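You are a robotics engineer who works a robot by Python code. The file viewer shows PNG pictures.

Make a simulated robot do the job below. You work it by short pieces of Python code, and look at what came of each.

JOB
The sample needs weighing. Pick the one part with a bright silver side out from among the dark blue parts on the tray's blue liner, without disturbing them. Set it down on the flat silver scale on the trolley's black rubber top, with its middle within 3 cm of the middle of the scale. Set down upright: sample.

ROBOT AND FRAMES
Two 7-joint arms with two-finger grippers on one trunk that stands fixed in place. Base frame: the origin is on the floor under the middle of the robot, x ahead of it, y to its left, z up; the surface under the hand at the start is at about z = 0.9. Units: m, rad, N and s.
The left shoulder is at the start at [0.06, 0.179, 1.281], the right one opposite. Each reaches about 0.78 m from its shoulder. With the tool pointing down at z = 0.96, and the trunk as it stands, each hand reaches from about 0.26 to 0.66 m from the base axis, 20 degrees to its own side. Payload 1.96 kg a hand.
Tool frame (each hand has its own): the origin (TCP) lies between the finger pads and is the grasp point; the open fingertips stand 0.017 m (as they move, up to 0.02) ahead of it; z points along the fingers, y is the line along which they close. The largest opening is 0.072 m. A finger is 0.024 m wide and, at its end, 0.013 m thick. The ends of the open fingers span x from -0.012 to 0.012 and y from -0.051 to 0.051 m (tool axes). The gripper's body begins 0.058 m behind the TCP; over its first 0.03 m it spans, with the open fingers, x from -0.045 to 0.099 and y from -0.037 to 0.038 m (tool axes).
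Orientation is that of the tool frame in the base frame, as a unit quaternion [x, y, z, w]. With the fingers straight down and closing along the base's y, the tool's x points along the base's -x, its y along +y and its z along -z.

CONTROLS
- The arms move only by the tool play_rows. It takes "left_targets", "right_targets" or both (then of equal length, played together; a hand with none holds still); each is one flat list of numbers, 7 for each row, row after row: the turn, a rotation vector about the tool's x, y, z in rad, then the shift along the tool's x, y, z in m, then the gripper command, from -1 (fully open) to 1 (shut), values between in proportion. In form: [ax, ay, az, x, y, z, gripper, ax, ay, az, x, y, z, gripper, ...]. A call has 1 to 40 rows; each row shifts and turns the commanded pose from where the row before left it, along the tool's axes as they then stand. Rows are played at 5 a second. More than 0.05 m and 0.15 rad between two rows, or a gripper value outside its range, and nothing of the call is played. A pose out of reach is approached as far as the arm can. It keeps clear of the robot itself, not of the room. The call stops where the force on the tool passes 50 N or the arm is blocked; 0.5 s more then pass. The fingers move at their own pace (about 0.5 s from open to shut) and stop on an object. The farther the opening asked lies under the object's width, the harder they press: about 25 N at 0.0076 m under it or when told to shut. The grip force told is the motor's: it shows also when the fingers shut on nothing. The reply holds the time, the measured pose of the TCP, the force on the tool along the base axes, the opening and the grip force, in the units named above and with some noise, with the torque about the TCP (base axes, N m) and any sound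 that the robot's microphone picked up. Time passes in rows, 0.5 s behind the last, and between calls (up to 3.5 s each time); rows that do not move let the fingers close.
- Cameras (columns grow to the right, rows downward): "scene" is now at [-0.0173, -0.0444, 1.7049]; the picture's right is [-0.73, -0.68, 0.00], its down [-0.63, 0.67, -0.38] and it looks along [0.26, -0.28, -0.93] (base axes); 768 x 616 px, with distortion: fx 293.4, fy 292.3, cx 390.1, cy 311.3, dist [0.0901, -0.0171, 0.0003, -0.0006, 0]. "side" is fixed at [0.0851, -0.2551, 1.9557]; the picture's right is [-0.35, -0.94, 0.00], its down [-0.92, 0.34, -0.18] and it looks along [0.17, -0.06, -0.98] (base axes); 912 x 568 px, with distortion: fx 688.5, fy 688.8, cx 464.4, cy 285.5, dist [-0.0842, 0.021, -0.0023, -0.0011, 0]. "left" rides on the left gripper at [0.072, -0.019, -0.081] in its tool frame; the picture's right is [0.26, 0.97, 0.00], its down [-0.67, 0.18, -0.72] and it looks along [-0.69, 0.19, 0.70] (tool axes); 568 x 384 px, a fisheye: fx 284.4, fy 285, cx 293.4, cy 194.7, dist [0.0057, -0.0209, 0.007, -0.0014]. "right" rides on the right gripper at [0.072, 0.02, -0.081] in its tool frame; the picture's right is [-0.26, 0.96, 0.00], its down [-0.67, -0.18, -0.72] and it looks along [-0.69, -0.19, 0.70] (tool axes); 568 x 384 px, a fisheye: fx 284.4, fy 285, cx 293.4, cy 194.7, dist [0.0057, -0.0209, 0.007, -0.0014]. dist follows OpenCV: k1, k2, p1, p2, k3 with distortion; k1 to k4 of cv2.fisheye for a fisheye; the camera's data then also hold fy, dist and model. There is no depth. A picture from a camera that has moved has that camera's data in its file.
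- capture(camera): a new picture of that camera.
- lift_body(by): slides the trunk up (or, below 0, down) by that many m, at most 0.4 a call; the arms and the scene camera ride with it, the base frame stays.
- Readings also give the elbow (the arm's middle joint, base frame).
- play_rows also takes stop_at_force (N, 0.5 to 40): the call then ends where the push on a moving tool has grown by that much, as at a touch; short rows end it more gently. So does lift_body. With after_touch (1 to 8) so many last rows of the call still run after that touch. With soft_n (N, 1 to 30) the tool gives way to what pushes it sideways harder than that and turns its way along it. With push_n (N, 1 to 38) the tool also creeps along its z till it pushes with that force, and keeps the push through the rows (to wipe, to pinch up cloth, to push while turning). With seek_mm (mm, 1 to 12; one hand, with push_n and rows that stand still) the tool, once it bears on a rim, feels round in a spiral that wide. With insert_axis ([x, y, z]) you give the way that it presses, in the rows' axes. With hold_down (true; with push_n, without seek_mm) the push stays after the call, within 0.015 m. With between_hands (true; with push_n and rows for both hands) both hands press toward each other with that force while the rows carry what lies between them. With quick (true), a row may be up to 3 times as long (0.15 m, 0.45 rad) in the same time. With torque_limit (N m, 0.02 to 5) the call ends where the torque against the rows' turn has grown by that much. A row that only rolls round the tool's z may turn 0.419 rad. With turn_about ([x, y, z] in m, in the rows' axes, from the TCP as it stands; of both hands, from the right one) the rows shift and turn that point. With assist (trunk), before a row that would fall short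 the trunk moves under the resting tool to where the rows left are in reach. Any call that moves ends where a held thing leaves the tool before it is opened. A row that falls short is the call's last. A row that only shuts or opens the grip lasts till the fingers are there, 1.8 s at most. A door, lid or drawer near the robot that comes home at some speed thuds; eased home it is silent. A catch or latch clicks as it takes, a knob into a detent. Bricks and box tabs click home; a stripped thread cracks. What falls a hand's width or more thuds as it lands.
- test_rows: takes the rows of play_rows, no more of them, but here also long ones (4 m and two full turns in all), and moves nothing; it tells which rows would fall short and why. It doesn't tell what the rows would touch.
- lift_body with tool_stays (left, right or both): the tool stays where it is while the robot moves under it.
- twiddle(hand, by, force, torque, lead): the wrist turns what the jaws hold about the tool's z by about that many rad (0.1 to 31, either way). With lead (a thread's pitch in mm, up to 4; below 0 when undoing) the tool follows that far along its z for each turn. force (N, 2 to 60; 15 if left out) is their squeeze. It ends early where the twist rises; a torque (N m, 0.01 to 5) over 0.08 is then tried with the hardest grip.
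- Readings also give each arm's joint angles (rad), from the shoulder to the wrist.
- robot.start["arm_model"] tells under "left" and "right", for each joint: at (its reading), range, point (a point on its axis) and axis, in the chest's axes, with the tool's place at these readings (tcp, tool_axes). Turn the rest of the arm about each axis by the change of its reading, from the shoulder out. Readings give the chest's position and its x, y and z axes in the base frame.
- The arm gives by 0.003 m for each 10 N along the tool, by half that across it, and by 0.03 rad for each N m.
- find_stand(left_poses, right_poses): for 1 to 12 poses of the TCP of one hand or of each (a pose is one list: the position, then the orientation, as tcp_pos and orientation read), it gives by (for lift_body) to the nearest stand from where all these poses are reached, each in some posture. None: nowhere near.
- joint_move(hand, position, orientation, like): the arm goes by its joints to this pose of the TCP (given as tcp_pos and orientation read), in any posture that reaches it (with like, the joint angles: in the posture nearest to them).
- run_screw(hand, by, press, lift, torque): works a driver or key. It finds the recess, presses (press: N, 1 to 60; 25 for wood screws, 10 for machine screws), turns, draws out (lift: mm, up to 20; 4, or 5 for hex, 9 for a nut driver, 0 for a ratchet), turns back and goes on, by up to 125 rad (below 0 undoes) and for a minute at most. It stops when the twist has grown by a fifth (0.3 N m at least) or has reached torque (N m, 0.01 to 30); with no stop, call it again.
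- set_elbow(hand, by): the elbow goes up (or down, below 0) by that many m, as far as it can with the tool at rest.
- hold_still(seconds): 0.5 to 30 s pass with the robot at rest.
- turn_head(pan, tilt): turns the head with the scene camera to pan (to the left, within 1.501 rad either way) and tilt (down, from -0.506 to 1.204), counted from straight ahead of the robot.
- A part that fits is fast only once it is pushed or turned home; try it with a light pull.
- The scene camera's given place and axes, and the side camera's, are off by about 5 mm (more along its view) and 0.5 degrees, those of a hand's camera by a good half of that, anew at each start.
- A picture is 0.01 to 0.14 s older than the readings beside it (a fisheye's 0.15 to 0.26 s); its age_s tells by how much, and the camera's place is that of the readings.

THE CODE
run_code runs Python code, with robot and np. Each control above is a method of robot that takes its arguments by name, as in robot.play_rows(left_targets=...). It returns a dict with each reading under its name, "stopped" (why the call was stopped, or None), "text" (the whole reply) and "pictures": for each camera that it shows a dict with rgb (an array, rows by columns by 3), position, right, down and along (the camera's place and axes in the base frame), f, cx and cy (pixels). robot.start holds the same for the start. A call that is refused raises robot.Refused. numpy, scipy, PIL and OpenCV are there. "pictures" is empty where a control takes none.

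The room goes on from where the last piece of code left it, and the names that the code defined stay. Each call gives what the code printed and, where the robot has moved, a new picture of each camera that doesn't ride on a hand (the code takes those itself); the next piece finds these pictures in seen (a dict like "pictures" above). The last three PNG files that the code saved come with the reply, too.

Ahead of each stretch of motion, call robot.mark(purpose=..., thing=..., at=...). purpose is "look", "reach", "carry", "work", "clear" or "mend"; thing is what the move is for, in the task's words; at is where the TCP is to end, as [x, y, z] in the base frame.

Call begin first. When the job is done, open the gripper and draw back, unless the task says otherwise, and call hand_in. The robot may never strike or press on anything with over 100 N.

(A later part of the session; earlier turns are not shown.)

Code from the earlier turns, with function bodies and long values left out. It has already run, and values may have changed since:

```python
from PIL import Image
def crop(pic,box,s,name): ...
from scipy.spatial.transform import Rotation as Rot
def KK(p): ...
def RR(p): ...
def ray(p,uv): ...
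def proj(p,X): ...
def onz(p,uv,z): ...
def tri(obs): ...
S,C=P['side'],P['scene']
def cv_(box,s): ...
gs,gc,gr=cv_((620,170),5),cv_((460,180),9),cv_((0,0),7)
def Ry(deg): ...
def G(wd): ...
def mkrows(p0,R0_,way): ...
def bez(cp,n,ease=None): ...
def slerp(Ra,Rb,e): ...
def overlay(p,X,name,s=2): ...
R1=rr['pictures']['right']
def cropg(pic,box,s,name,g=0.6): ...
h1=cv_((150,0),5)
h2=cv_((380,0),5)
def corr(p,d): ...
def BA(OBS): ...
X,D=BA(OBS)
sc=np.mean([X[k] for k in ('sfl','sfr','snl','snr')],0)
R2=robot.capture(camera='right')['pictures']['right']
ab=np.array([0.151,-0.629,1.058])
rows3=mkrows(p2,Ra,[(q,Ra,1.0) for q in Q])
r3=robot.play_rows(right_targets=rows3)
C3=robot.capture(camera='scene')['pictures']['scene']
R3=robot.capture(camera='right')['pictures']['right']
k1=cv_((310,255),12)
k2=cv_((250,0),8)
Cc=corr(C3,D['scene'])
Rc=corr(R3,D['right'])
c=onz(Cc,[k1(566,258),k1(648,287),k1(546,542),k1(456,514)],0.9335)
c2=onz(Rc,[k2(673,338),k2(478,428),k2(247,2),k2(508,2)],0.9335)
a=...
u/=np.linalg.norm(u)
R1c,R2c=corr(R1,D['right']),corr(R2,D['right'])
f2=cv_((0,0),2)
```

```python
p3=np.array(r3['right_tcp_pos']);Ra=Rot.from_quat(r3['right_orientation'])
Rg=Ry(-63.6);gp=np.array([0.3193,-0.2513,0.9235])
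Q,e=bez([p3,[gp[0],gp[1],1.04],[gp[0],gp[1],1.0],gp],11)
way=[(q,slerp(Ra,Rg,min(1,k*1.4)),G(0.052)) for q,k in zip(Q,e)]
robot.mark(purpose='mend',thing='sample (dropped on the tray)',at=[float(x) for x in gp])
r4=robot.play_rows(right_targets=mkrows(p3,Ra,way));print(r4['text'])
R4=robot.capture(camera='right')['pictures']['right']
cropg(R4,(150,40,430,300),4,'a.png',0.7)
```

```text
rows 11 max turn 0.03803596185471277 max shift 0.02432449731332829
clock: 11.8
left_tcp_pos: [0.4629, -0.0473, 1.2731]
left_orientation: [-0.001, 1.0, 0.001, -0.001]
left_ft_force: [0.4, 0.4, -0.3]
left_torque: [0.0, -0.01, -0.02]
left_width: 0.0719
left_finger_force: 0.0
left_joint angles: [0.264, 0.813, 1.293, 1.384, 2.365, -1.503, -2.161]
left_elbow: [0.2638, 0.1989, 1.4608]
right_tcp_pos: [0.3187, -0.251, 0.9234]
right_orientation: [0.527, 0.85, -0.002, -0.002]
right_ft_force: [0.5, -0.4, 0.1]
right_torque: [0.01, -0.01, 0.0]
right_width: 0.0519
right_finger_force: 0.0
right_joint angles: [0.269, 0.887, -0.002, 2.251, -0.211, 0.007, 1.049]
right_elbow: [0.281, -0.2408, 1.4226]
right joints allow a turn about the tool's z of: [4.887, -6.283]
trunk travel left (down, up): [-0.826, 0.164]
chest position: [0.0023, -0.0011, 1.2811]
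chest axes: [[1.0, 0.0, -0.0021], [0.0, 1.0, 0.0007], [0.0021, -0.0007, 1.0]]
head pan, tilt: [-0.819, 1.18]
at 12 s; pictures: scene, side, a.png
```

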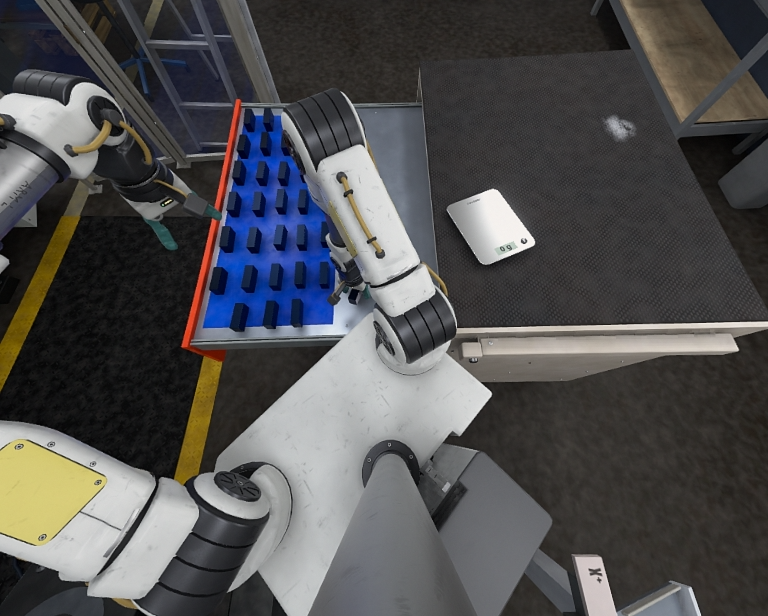

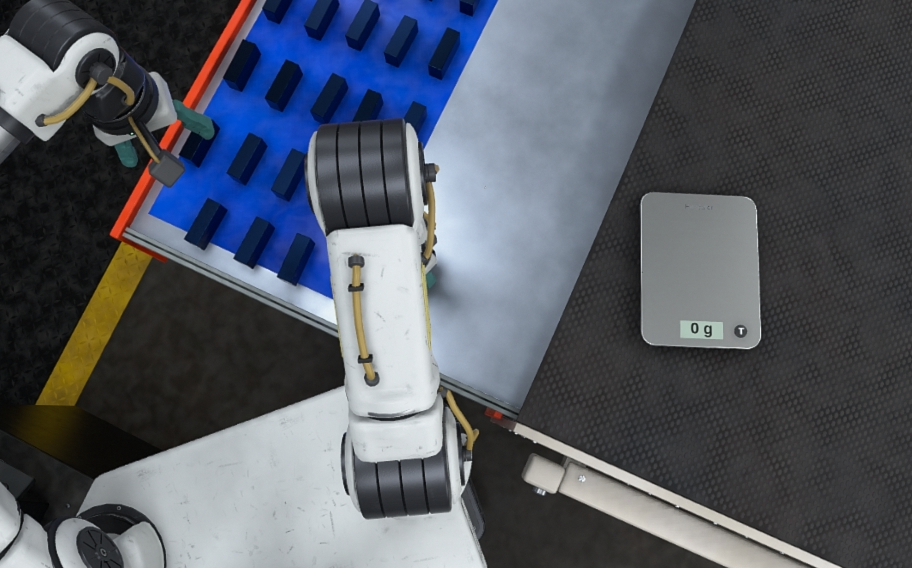

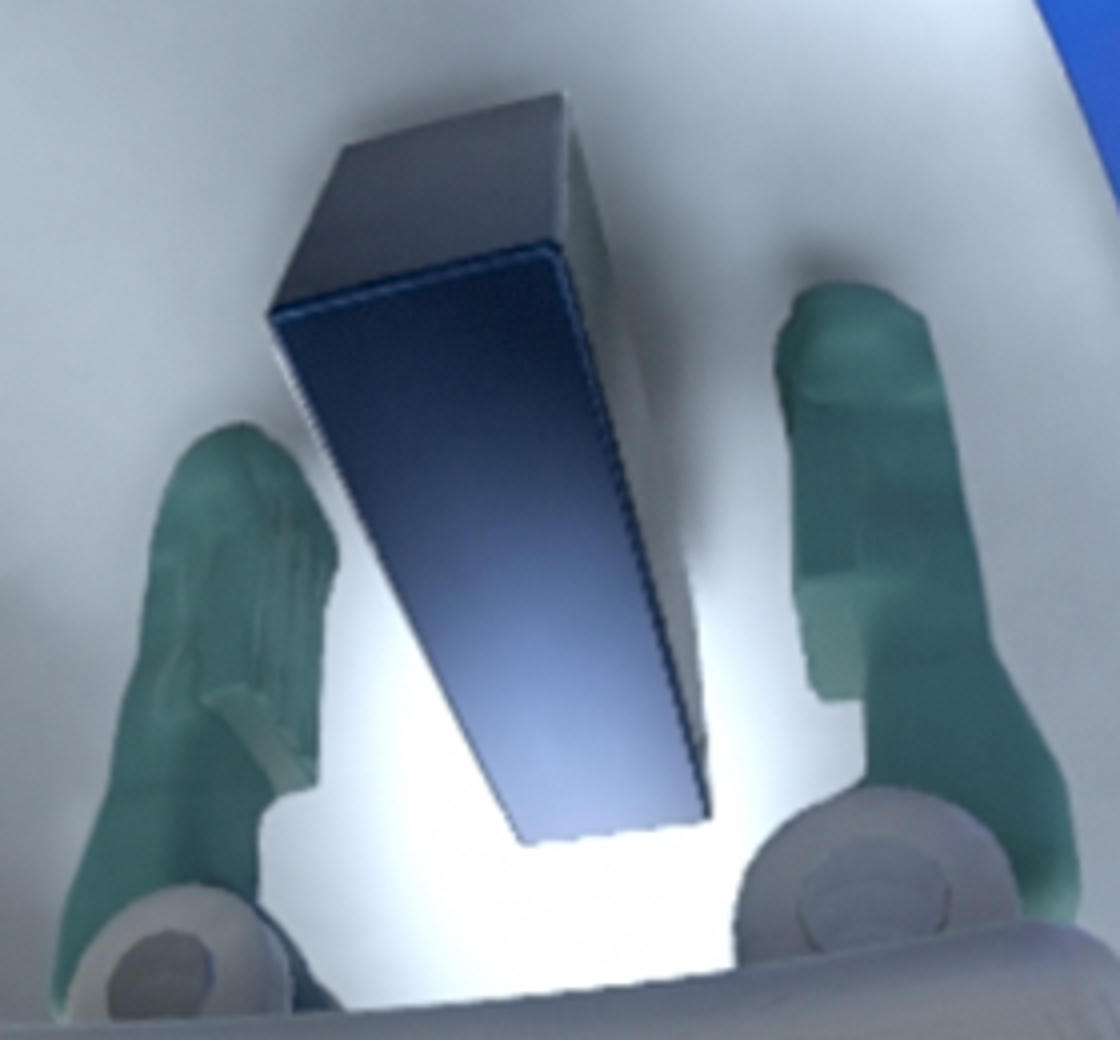

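```python
p4=np.array(r4['right_tcp_pos'])
robot.mark(purpose='mend',thing='sample (grip anew and check the hold)',at=[float(p4[0]),float(p4[1]),float(p4[2]+0.015)])
rows=[0,0,0,0,0,0,1]*2+[0,0,0,0,0,-0.003,1, 0,0,0,0,0,-0.005,1, 0,0,0,0,0,-0.005,1, 0,0,0,0,0,-0.002,1]+[0,0,0,0,0,0,1]*4
r5=robot.play_rows(right_targets=rows);print(r5['text'])
R5=robot.capture(camera='right')['pictures']['right']
cropg(R5,(150,40,430,300),4,'a.png',0.7)
```

```text
clock: 14.6
left_tcp_pos: [0.4629, -0.0474, 1.2731]
left_orientation: [-0.001, 1.0, 0.001, -0.001]
left_ft_force: [-0.1, 0.3, 0.3]
left_mean force: [0.15, 0.05, -0.33]
left_torque: [0.01, -0.01, 0.03]
left_width: 0.0719
left_finger_force: 0.1
left_joint angles: [0.264, 0.813, 1.293, 1.382, 2.365, -1.503, -2.161]
left_elbow: [0.2638, 0.1989, 1.4608]
right_tcp_pos: [0.3183, -0.2509, 0.9375]
right_orientation: [0.526, 0.85, 0.0, -0.001]
right_ft_force: [0.0, 0.2, -2.4]
right_mean force: [0.17, -0.3, -1.81]
right_torque: [0.01, 0.01, -0.01]
right_width: 0.0239
right_finger_force: 25.4
right_joint angles: [0.279, 0.826, 0.007, 2.286, -0.209, 0.028, 1.042]
right_elbow: [0.2713, -0.2414, 1.438]
right joints allow a turn about the tool's z of: [3.491, -5.236]
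trunk travel left (down, up): [-0.826, 0.164]
chest position: [0.0023, -0.0012, 1.2811]
chest axes: [[1.0, 0.0, -0.0021], [0.0, 1.0, 0.0008], [0.0021, -0.0008, 1.0]]
head pan, tilt: [-0.819, 1.18]
at 15 s; pictures: scene, side, a.png
```

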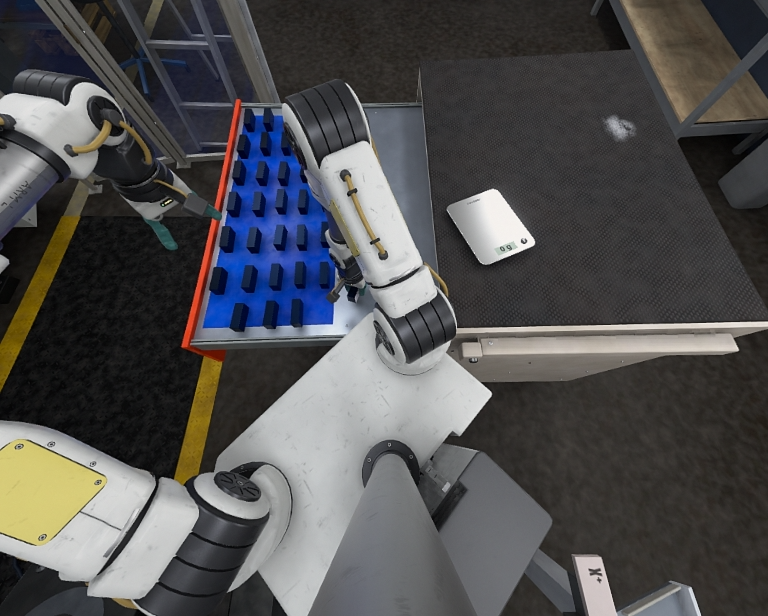

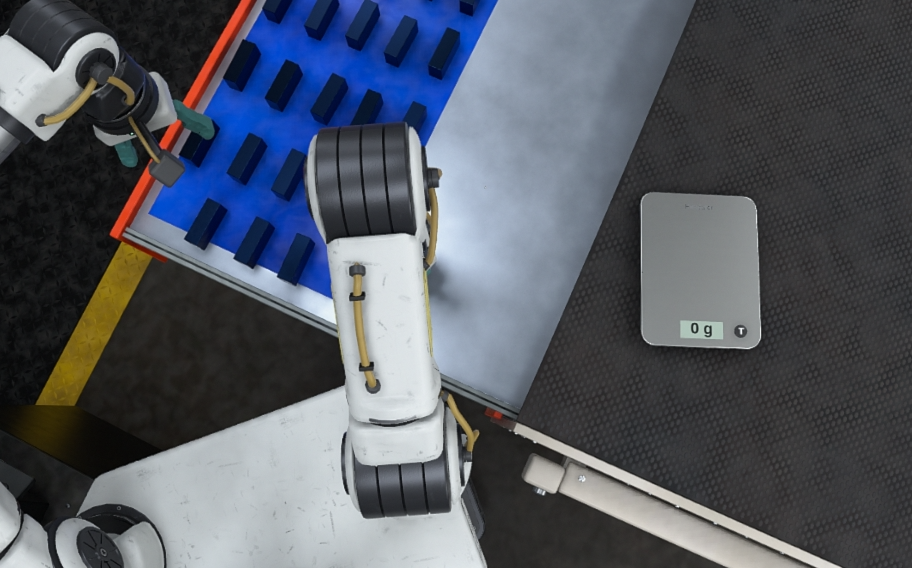

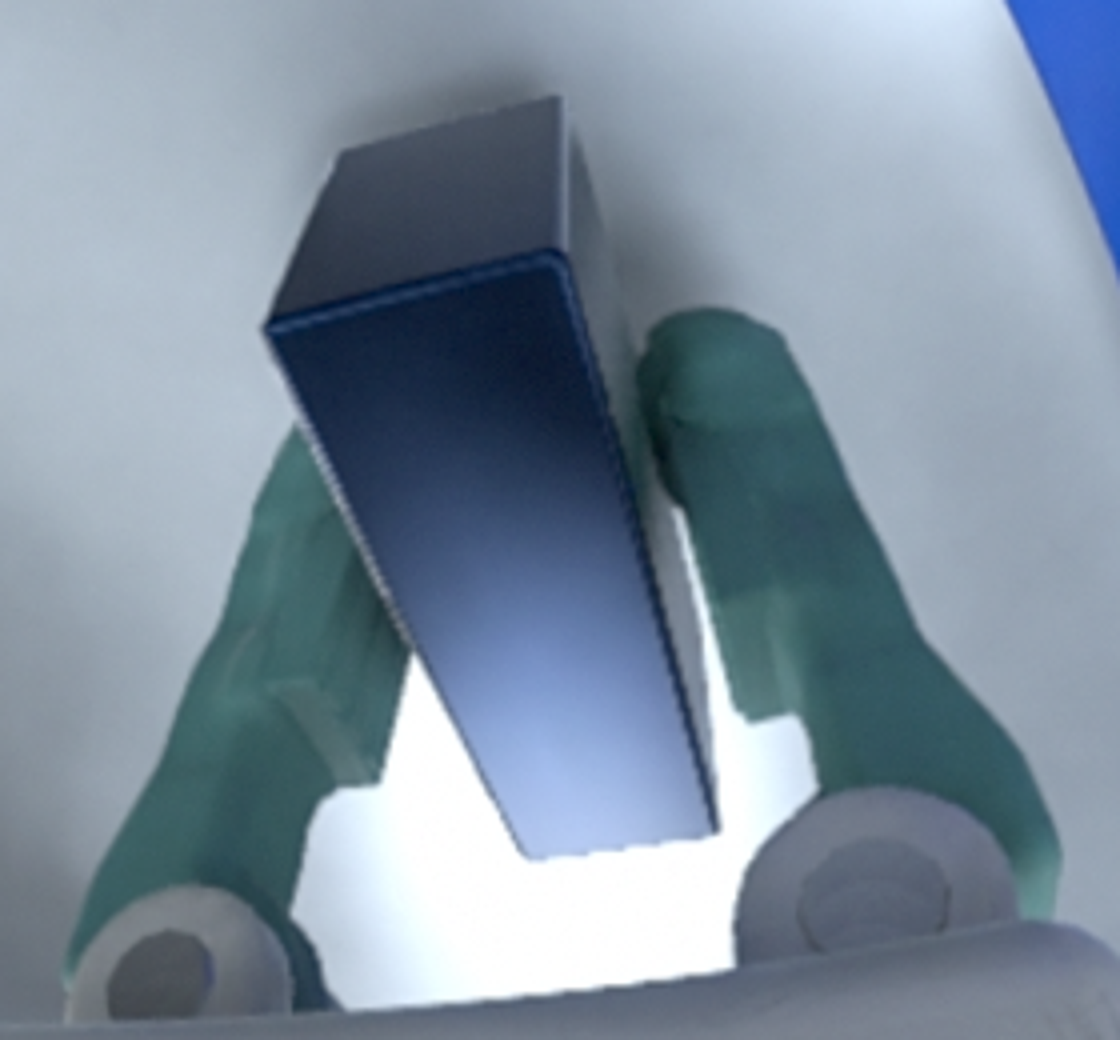

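```python
p5=np.array(r5['right_tcp_pos']);Ra=Rot.from_quat(r5['right_orientation'])
ab=np.array([0.151,-0.629,1.058])
Q,e=bez([p5,[0.305,-0.28,1.08],[0.27,-0.36,1.10],[ab[0]+0.004,ab[1]+0.01,1.115],ab],30)
print(np.c_[Q,(Q[:,0]+Q[:,1]+0.268)/1.414][::2])
rows6=mkrows(p5,Ra,[(q,Ra,1.0) for q in Q])
t=robot.test_rows(right_targets=rows6)['text'];print(t)
d=(Q[:,0]+Q[:,1]+0.268)/1.414
assert 'every row' in t and Q[(d<0.07)&(d>-0.1),2].min()>1.065
robot.mark(purpose='carry',thing='sample',at=[float(x) for x in ab])
r6=robot.play_rows(right_targets=rows6);print(r6['text'])
R6=robot.capture(camera='right')['pictures']['right']
overlay(corr(R6,D['right']),[X[k] for k in X if k[0]=='s']+[sc],'a.png')
cropg(R6,(150,40,430,300),4,'b.png',0.7)
```

```text
[[ 0.3182 -0.2512  0.9391  0.2369]
 [ 0.3169 -0.2539  0.951   0.2341]
 [ 0.314  -0.2603  0.9728  0.2275]
 [ 0.3085 -0.2728  1.0013  0.2148]
 [ 0.2986 -0.295   1.0314  0.1921]
 [ 0.2841 -0.3278  1.0567  0.1586]
 [ 0.2662 -0.3681  1.0744  0.1174]
 [ 0.2468 -0.4121  1.0855  0.0726]
 [ 0.2269 -0.4569  1.0916  0.0269]
 [ 0.2077 -0.5003  1.0936 -0.0174]
 [ 0.1899 -0.5406  1.0923 -0.0585]
 [ 0.1744 -0.5758  1.0878 -0.0944]
 [ 0.162  -0.6039  1.0802 -0.123 ]
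 [ 0.1539 -0.6223  1.0695 -0.1417]
 [ 0.1511 -0.6286  1.0596 -0.1482]]
rows 30 max turn 0.0 max shift 0.02478539657767727
every row is in reach
clock: 21.5
left_tcp_pos: [0.4623, -0.0491, 1.2745]
left_orientation: [-0.001, 1.0, 0.001, -0.001]
left_ft_force: [0.0, 0.2, 0.1]
left_torque: [0.02, 0.03, -0.01]
left_width: 0.0719
left_finger_force: 0.1
left_joint angles: [0.267, 0.817, 1.292, 1.381, 2.363, -1.503, -2.164]
left_elbow: [0.266, 0.2015, 1.4607]
right_tcp_pos: [0.1506, -0.6282, 1.0597]
right_orientation: [0.526, 0.85, 0.0, -0.001]
right_ft_force: [-0.4, 0.1, -1.7]
right_torque: [0.01, -0.01, 0.0]
right_width: 0.0239
right_finger_force: 25.5
right_joint angles: [1.468, 0.78, 0.122, 1.595, -0.122, 0.771, -0.185]
right_elbow: [0.083, -0.3891, 1.4489]
right joints allow a turn about the tool's z of: [3.665, -3.142]
trunk travel left (down, up): [-0.826, 0.164]
chest position: [0.0023, -0.0028, 1.2804]
chest axes: [[1.0, 0.0, -0.0012], [0.0, 1.0, 0.002], [0.0012, -0.002, 1.0]]
head pan, tilt: [-0.819, 1.18]
at 22 s; pictures: scene, side, a.png, b.png
```

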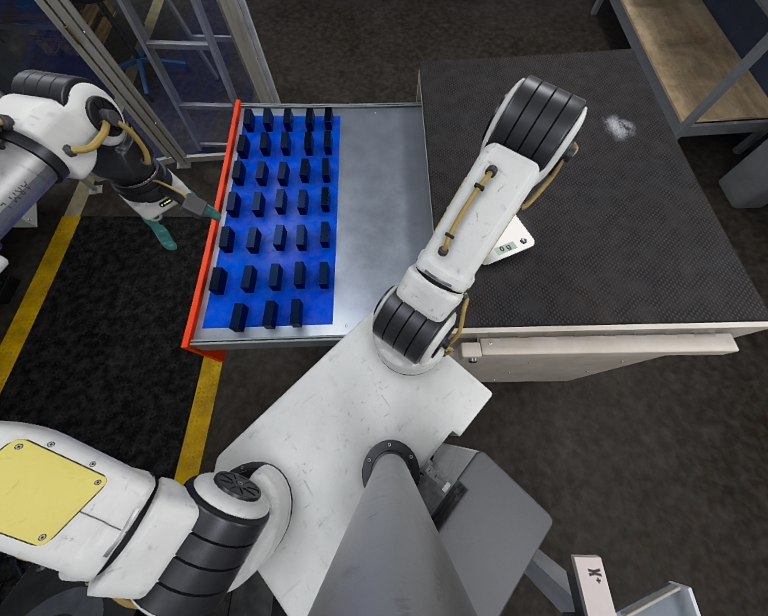

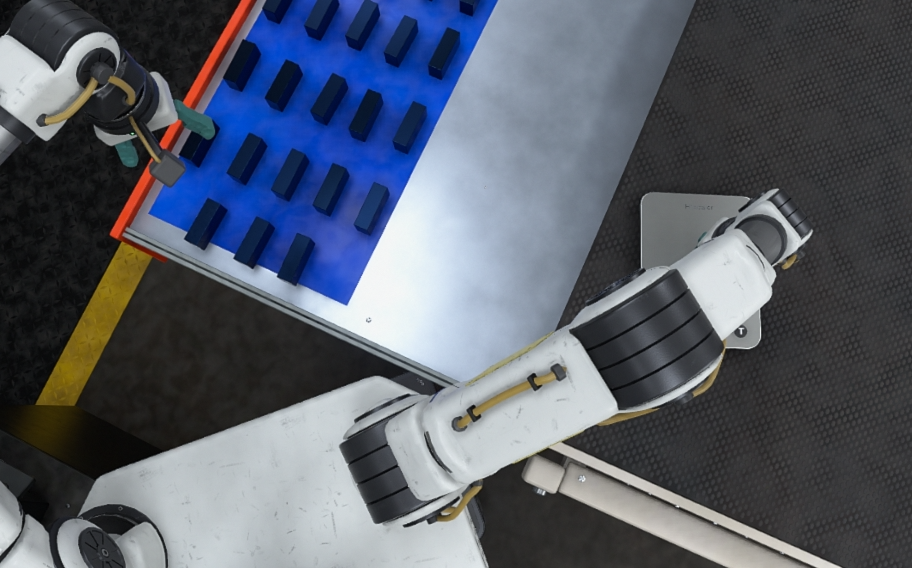

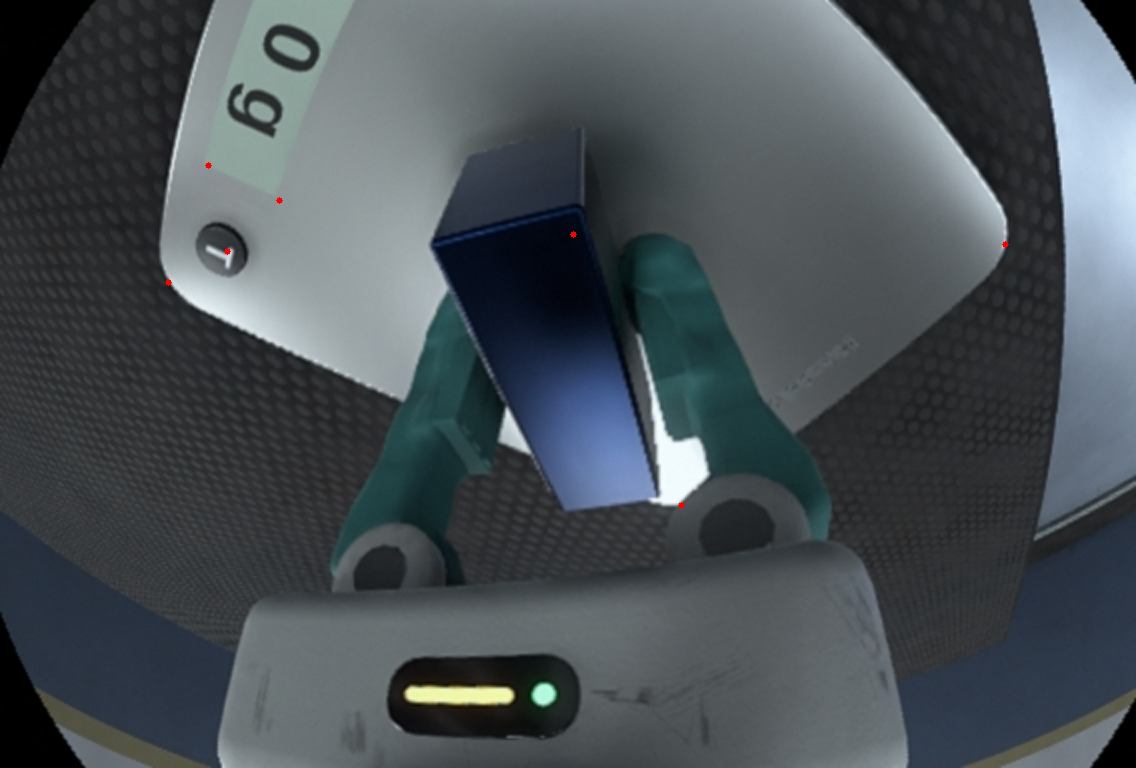

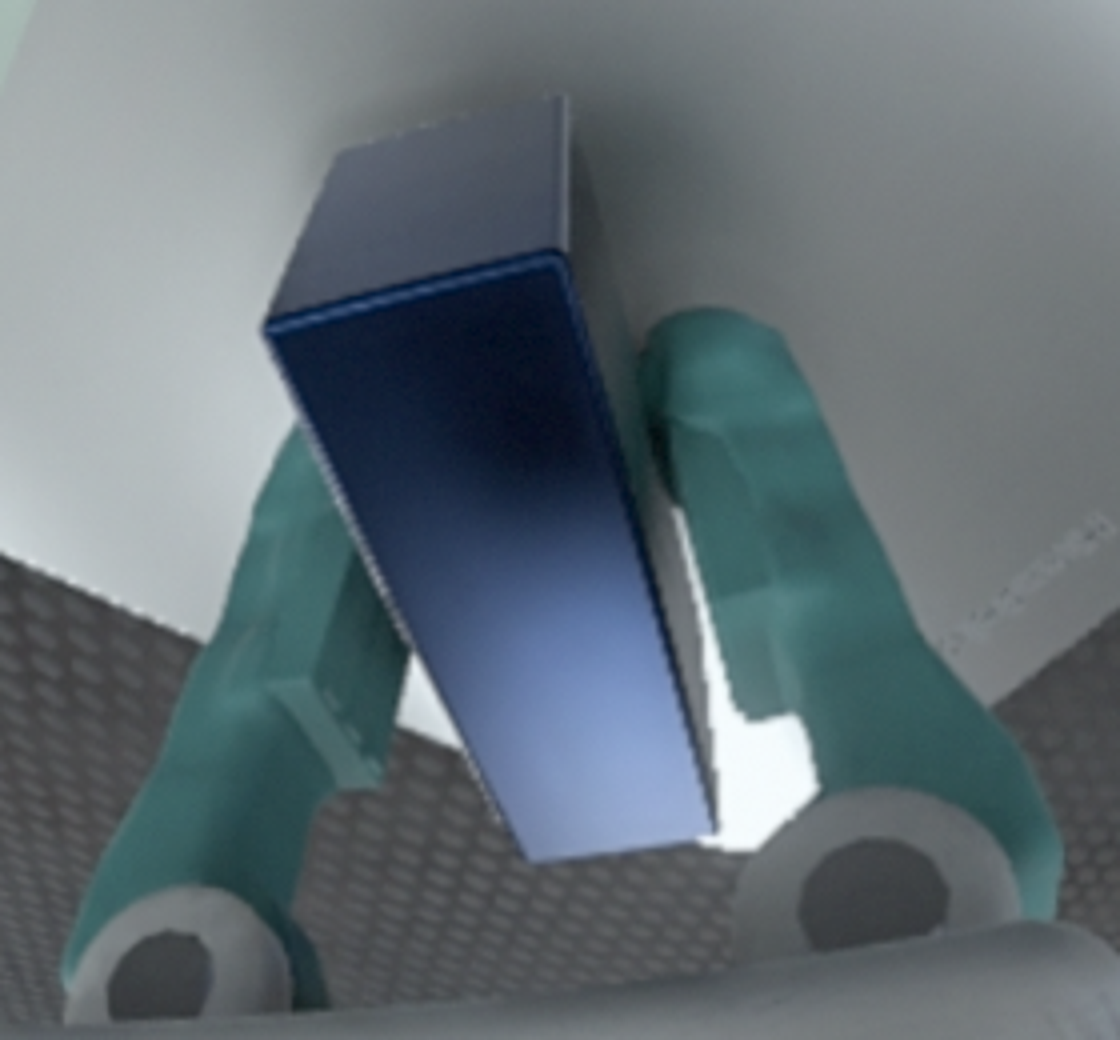

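```python
robot.mark(purpose='carry',thing='sample',at=[0.151,-0.629,1.036])
rows=[0,0,0,0,0,0.005,1]*3+[0,0,0,0,0,0.003,1]+[0,0,0,0,0,0.0015,1]*9
r7=robot.play_rows(right_targets=rows,stop_at_force=2.5);print(r7['text'])
R7=robot.capture(camera='right')['pictures']['right']
overlay(corr(R7,D['right']),[X[k] for k in X if k[0]=='s'],'a.png')
```

```text
clock: 23.3
left_tcp_pos: [0.4623, -0.0492, 1.2745]
left_orientation: [-0.001, 1.0, 0.001, -0.001]
left_ft_force: [0.1, 0.7, 0.4]
left_torque: [0.04, 0.04, -0.02]
left_width: 0.0719
left_finger_force: 0.1
left_joint angles: [0.265, 0.817, 1.292, 1.381, 2.363, -1.503, -2.164]
left_elbow: [0.2661, 0.1988, 1.4589]
right_tcp_pos: [0.151, -0.6283, 1.0403]
right_orientation: [0.526, 0.85, 0.0, -0.001]
right_ft_force: [-0.5, -0.1, -2.5]
right_torque: [-0.01, 0.04, 0.02]
right_width: 0.0239
right_finger_force: 24.4
right_joint angles: [1.463, 0.826, 0.115, 1.587, -0.124, 0.735, -0.185]
right_elbow: [0.0908, -0.401, 1.443]
right joints allow a turn about the tool's z of: [3.84, -3.316]
trunk travel left (down, up): [-0.827, 0.163]
chest position: [0.0023, -0.003, 1.2804]
chest axes: [[1.0, 0.0, -0.0013], [0.0, 1.0, 0.0021], [0.0013, -0.0021, 1.0]]
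head pan, tilt: [-0.819, 1.18]
stopped in row 6 (right hand): the force on the tool changed by as much as was asked; the commanded pose now lies on the row's line, as far along as the tool got
at 23 s; pictures: scene, side, a.png
```

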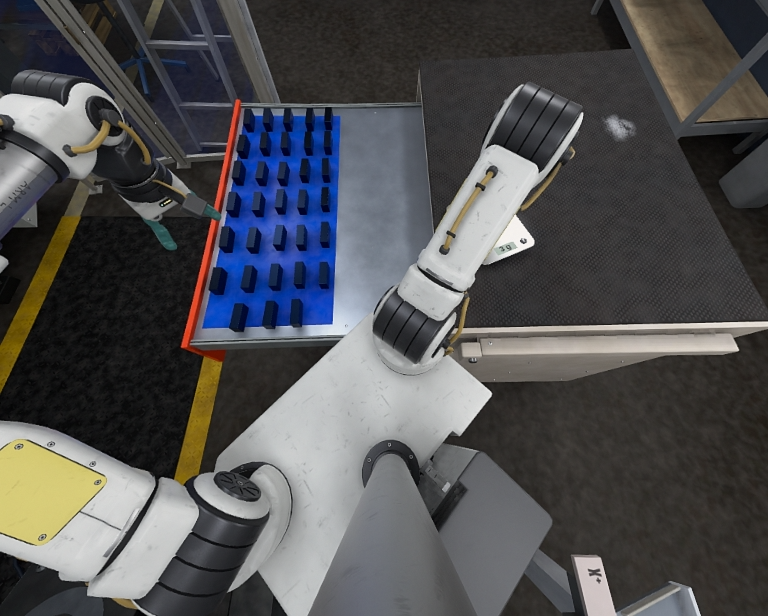

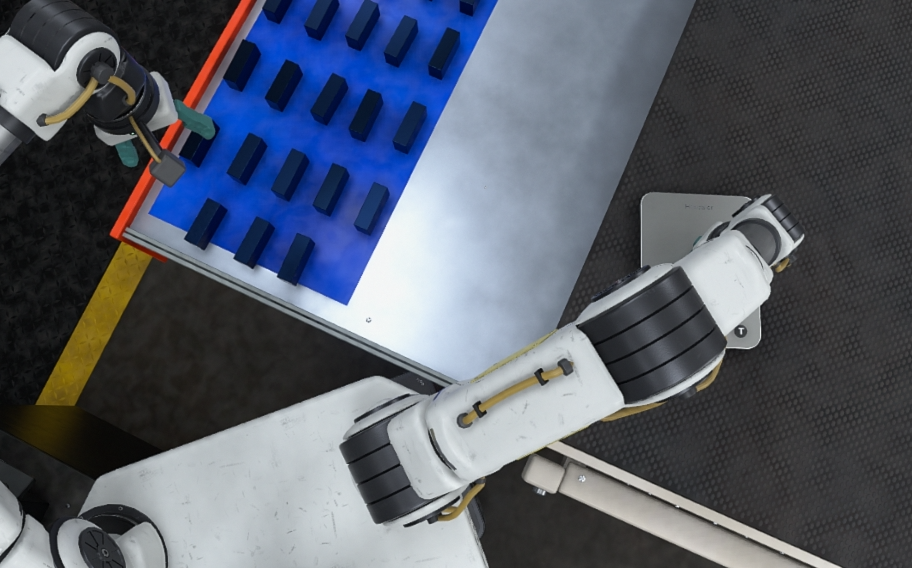

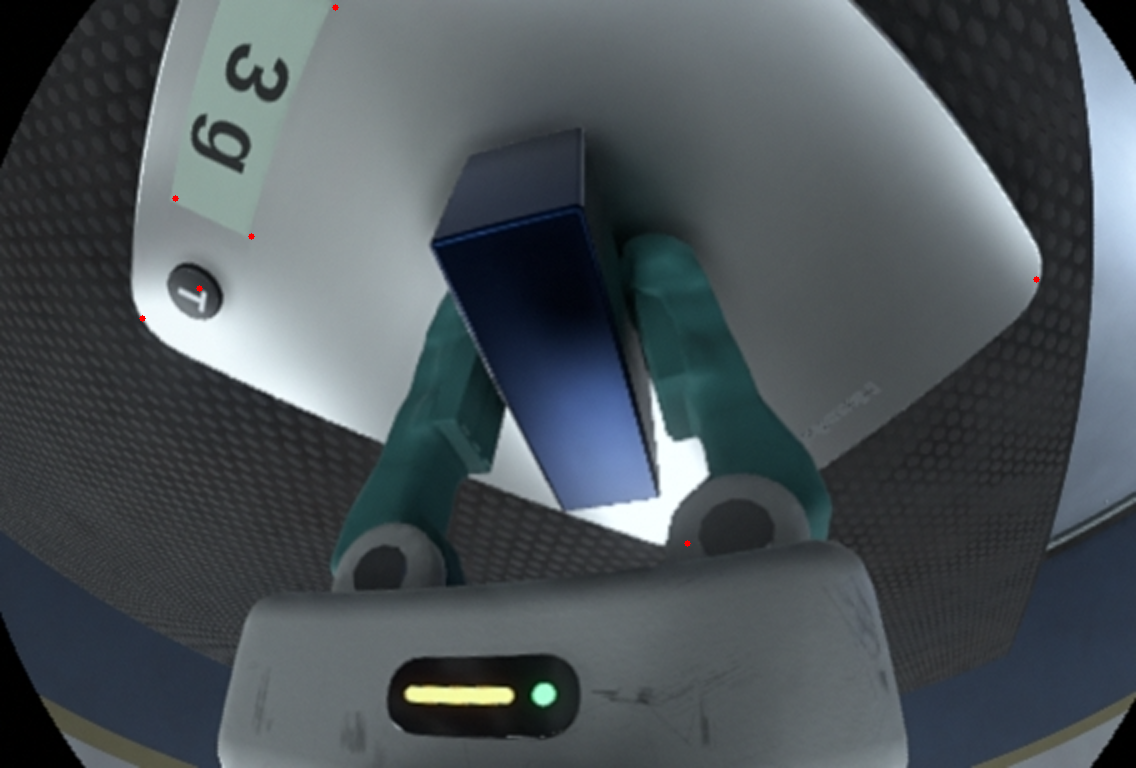

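```python
p7=np.array(r7['right_tcp_pos']);Ra=Rot.from_quat(r7['right_orientation'])
p7b=p7-[0,0,0.0007];end=np.array([0.235,-0.47,1.16])
Q,e=bez([p7b,[p7[0],p7[1],1.11],[p7[0],p7[1]+0.01,1.13],end],11)
way=[(p7b,Ra,1.0),(p7b,Ra,-1.0)]+[(q,Ra,-1.0) for q in Q]
print(Q)
rows8=mkrows(p7,Ra,way);rows8=[0.0 if abs(x)<1e-9 else x for x in rows8]
t=robot.test_rows(right_targets=rows8)['text'];print(t)
assert 'every row' in t
robot.mark(purpose='clear',thing='sample',at=[float(x) for x in end])
r8=robot.play_rows(right_targets=rows8);print(r8['text'])
S8=robot.capture(camera='side')['pictures']['side'];C8=robot.capture(camera='scene')['pictures']['scene'];R8=robot.capture(camera='right')['pictures']['right']
crop(S8,(620,170,790,370),5,'a.png');crop(C8,(440,180,550,280),9,'b.png');overlay(corr(R8,D['right']),[sc],'c.png')
```

```text
[[ 0.151  -0.6283  1.0453]
 [ 0.1511 -0.6278  1.0609]
 [ 0.1523 -0.6244  1.0839]
 [ 0.1582 -0.6114  1.1085]
 [ 0.1703 -0.5876  1.1261]
 [ 0.1849 -0.5601  1.1375]
 [ 0.1998 -0.5328  1.1457]
 [ 0.2135 -0.5082  1.1518]
 [ 0.2247 -0.4882  1.1562]
 [ 0.2322 -0.4749  1.159 ]
 [ 0.235  -0.47    1.16  ]]
rows 13 max turn 0.0 max shift 0.033198503552264766
every row is in reach
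clock: 27.0
left_tcp_pos: [0.4621, -0.0489, 1.2746]
left_orientation: [-0.001, 1.0, 0.001, -0.001]
left_ft_force: [-1.4, -0.1, 0.4]
left_torque: [0.04, 0.04, 0.01]
left_width: 0.0719
left_finger_force: 0.0
left_joint angles: [0.262, 0.817, 1.292, 1.381, 2.363, -1.504, -2.162]
left_elbow: [0.2636, 0.1997, 1.4575]
right_tcp_pos: [0.2345, -0.4714, 1.1611]
right_orientation: [0.526, 0.85, 0.0, -0.002]
right_ft_force: [-0.1, -0.3, -0.7]
right_torque: [0.01, -0.02, -0.02]
right_width: 0.0718
right_finger_force: 0.0
right_joint angles: [1.222, 0.202, 0.199, 2.129, -0.056, 0.815, 0.12]
right_elbow: [0.0979, -0.2597, 1.5415]
right joints allow a turn about the tool's z of: [2.967, -3.491]
trunk travel left (down, up): [-0.827, 0.163]
chest position: [0.002, -0.0015, 1.2809]
chest axes: [[1.0, 0.0, -0.0014], [0.0, 1.0, 0.0011], [0.0014, -0.0011, 1.0]]
head pan, tilt: [-0.819, 1.18]
at 27 s; pictures: scene, side, a.png, b.png, c.png
```

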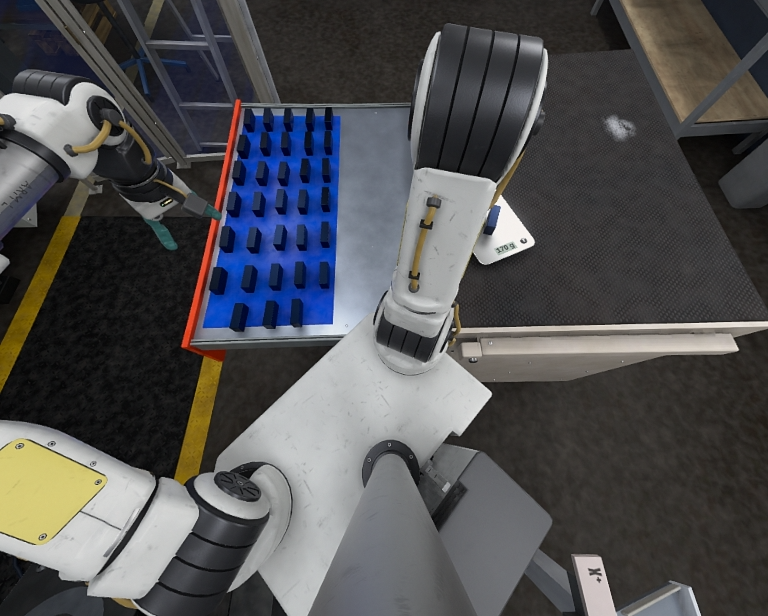

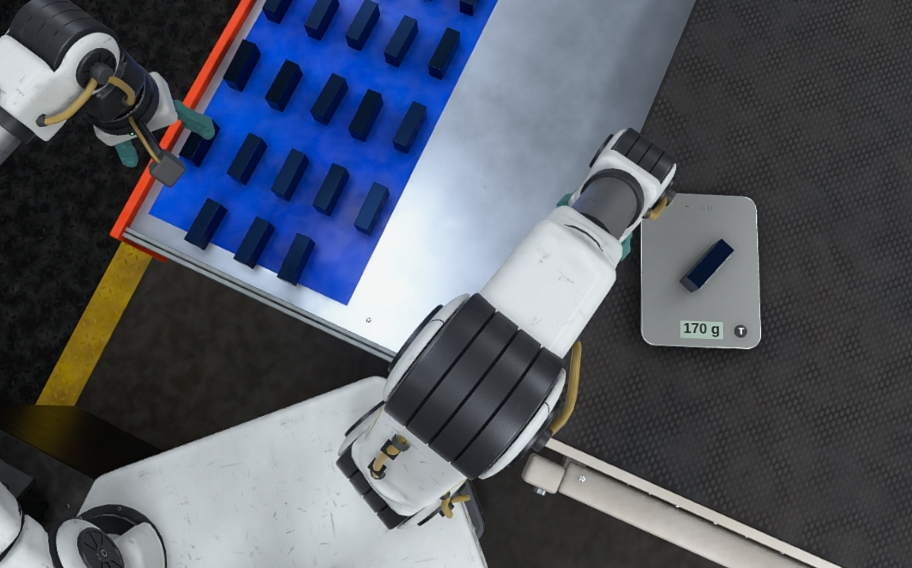

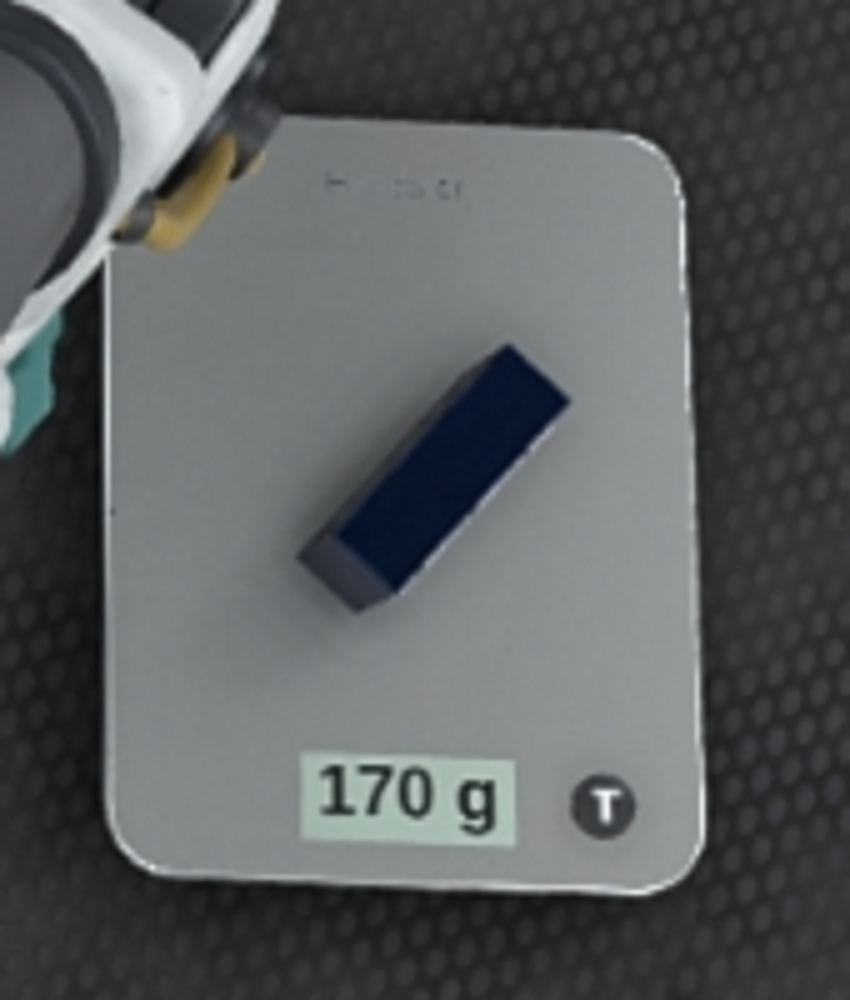

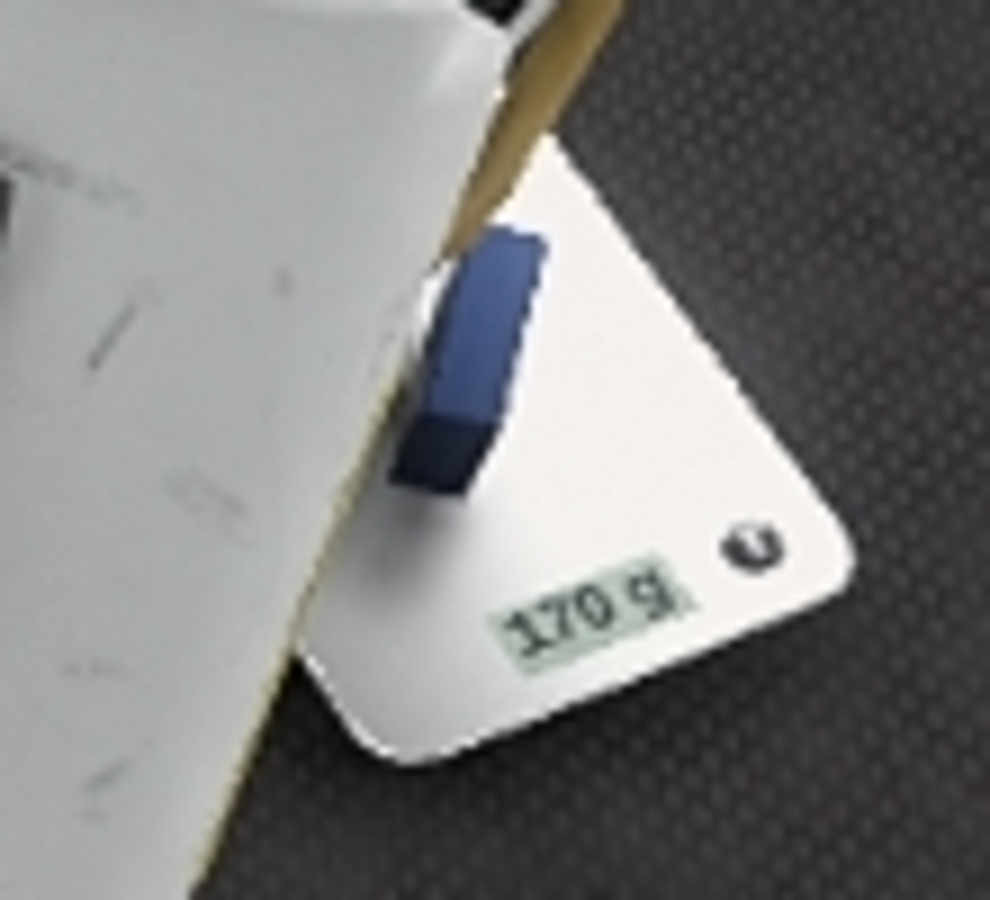

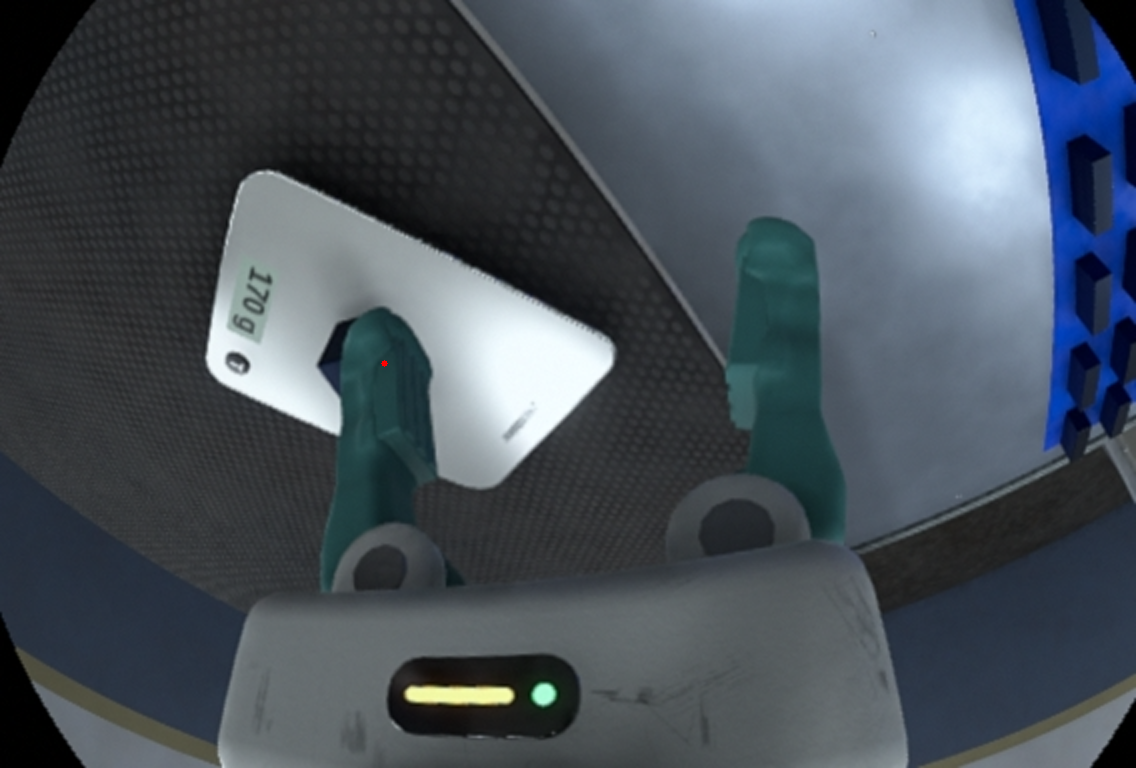

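```python
Sc=corr(S8,D['side'])
m=onz(Sc,[gs(103,108),gs(682,133),gs(710,897),gs(106,876)],1.016).mean(0)
t=onz(Sc,[gs(508,343),gs(572,401),gs(397,595),gs(335,538)],1.051)
print(m,t.mean(0),'offset',np.linalg.norm((t.mean(0)-m)[:2]),'top face',np.linalg.norm(t-np.roll(t,1,0),axis=1))
a=np.hstack([C['rgb'][90:350,190:390],C8['rgb'][90:350,190:390]])
Image.fromarray(a).resize((1400,910),Image.BICUBIC).save('c.png')
```

```text
[ 0.1504 -0.6276  1.016 ] [ 0.1501 -0.6298  1.051 ] offset 0.002171828027763445 top face [0.0745 0.0233 0.0745 0.0224]
at 27 s; pictures: c.png
```

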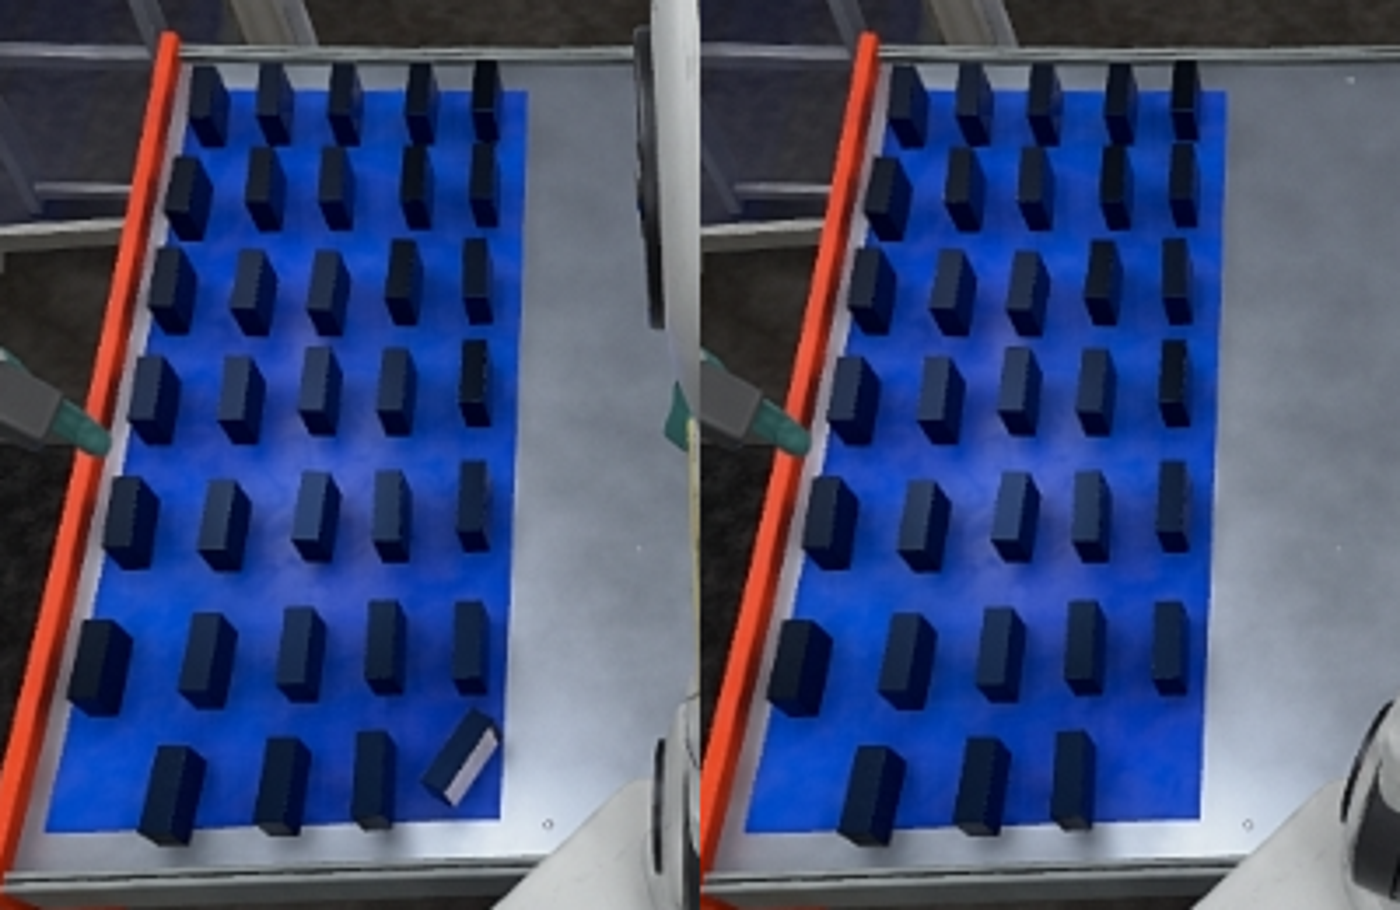

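Request:
hand_in()

```text
Handed in.
```

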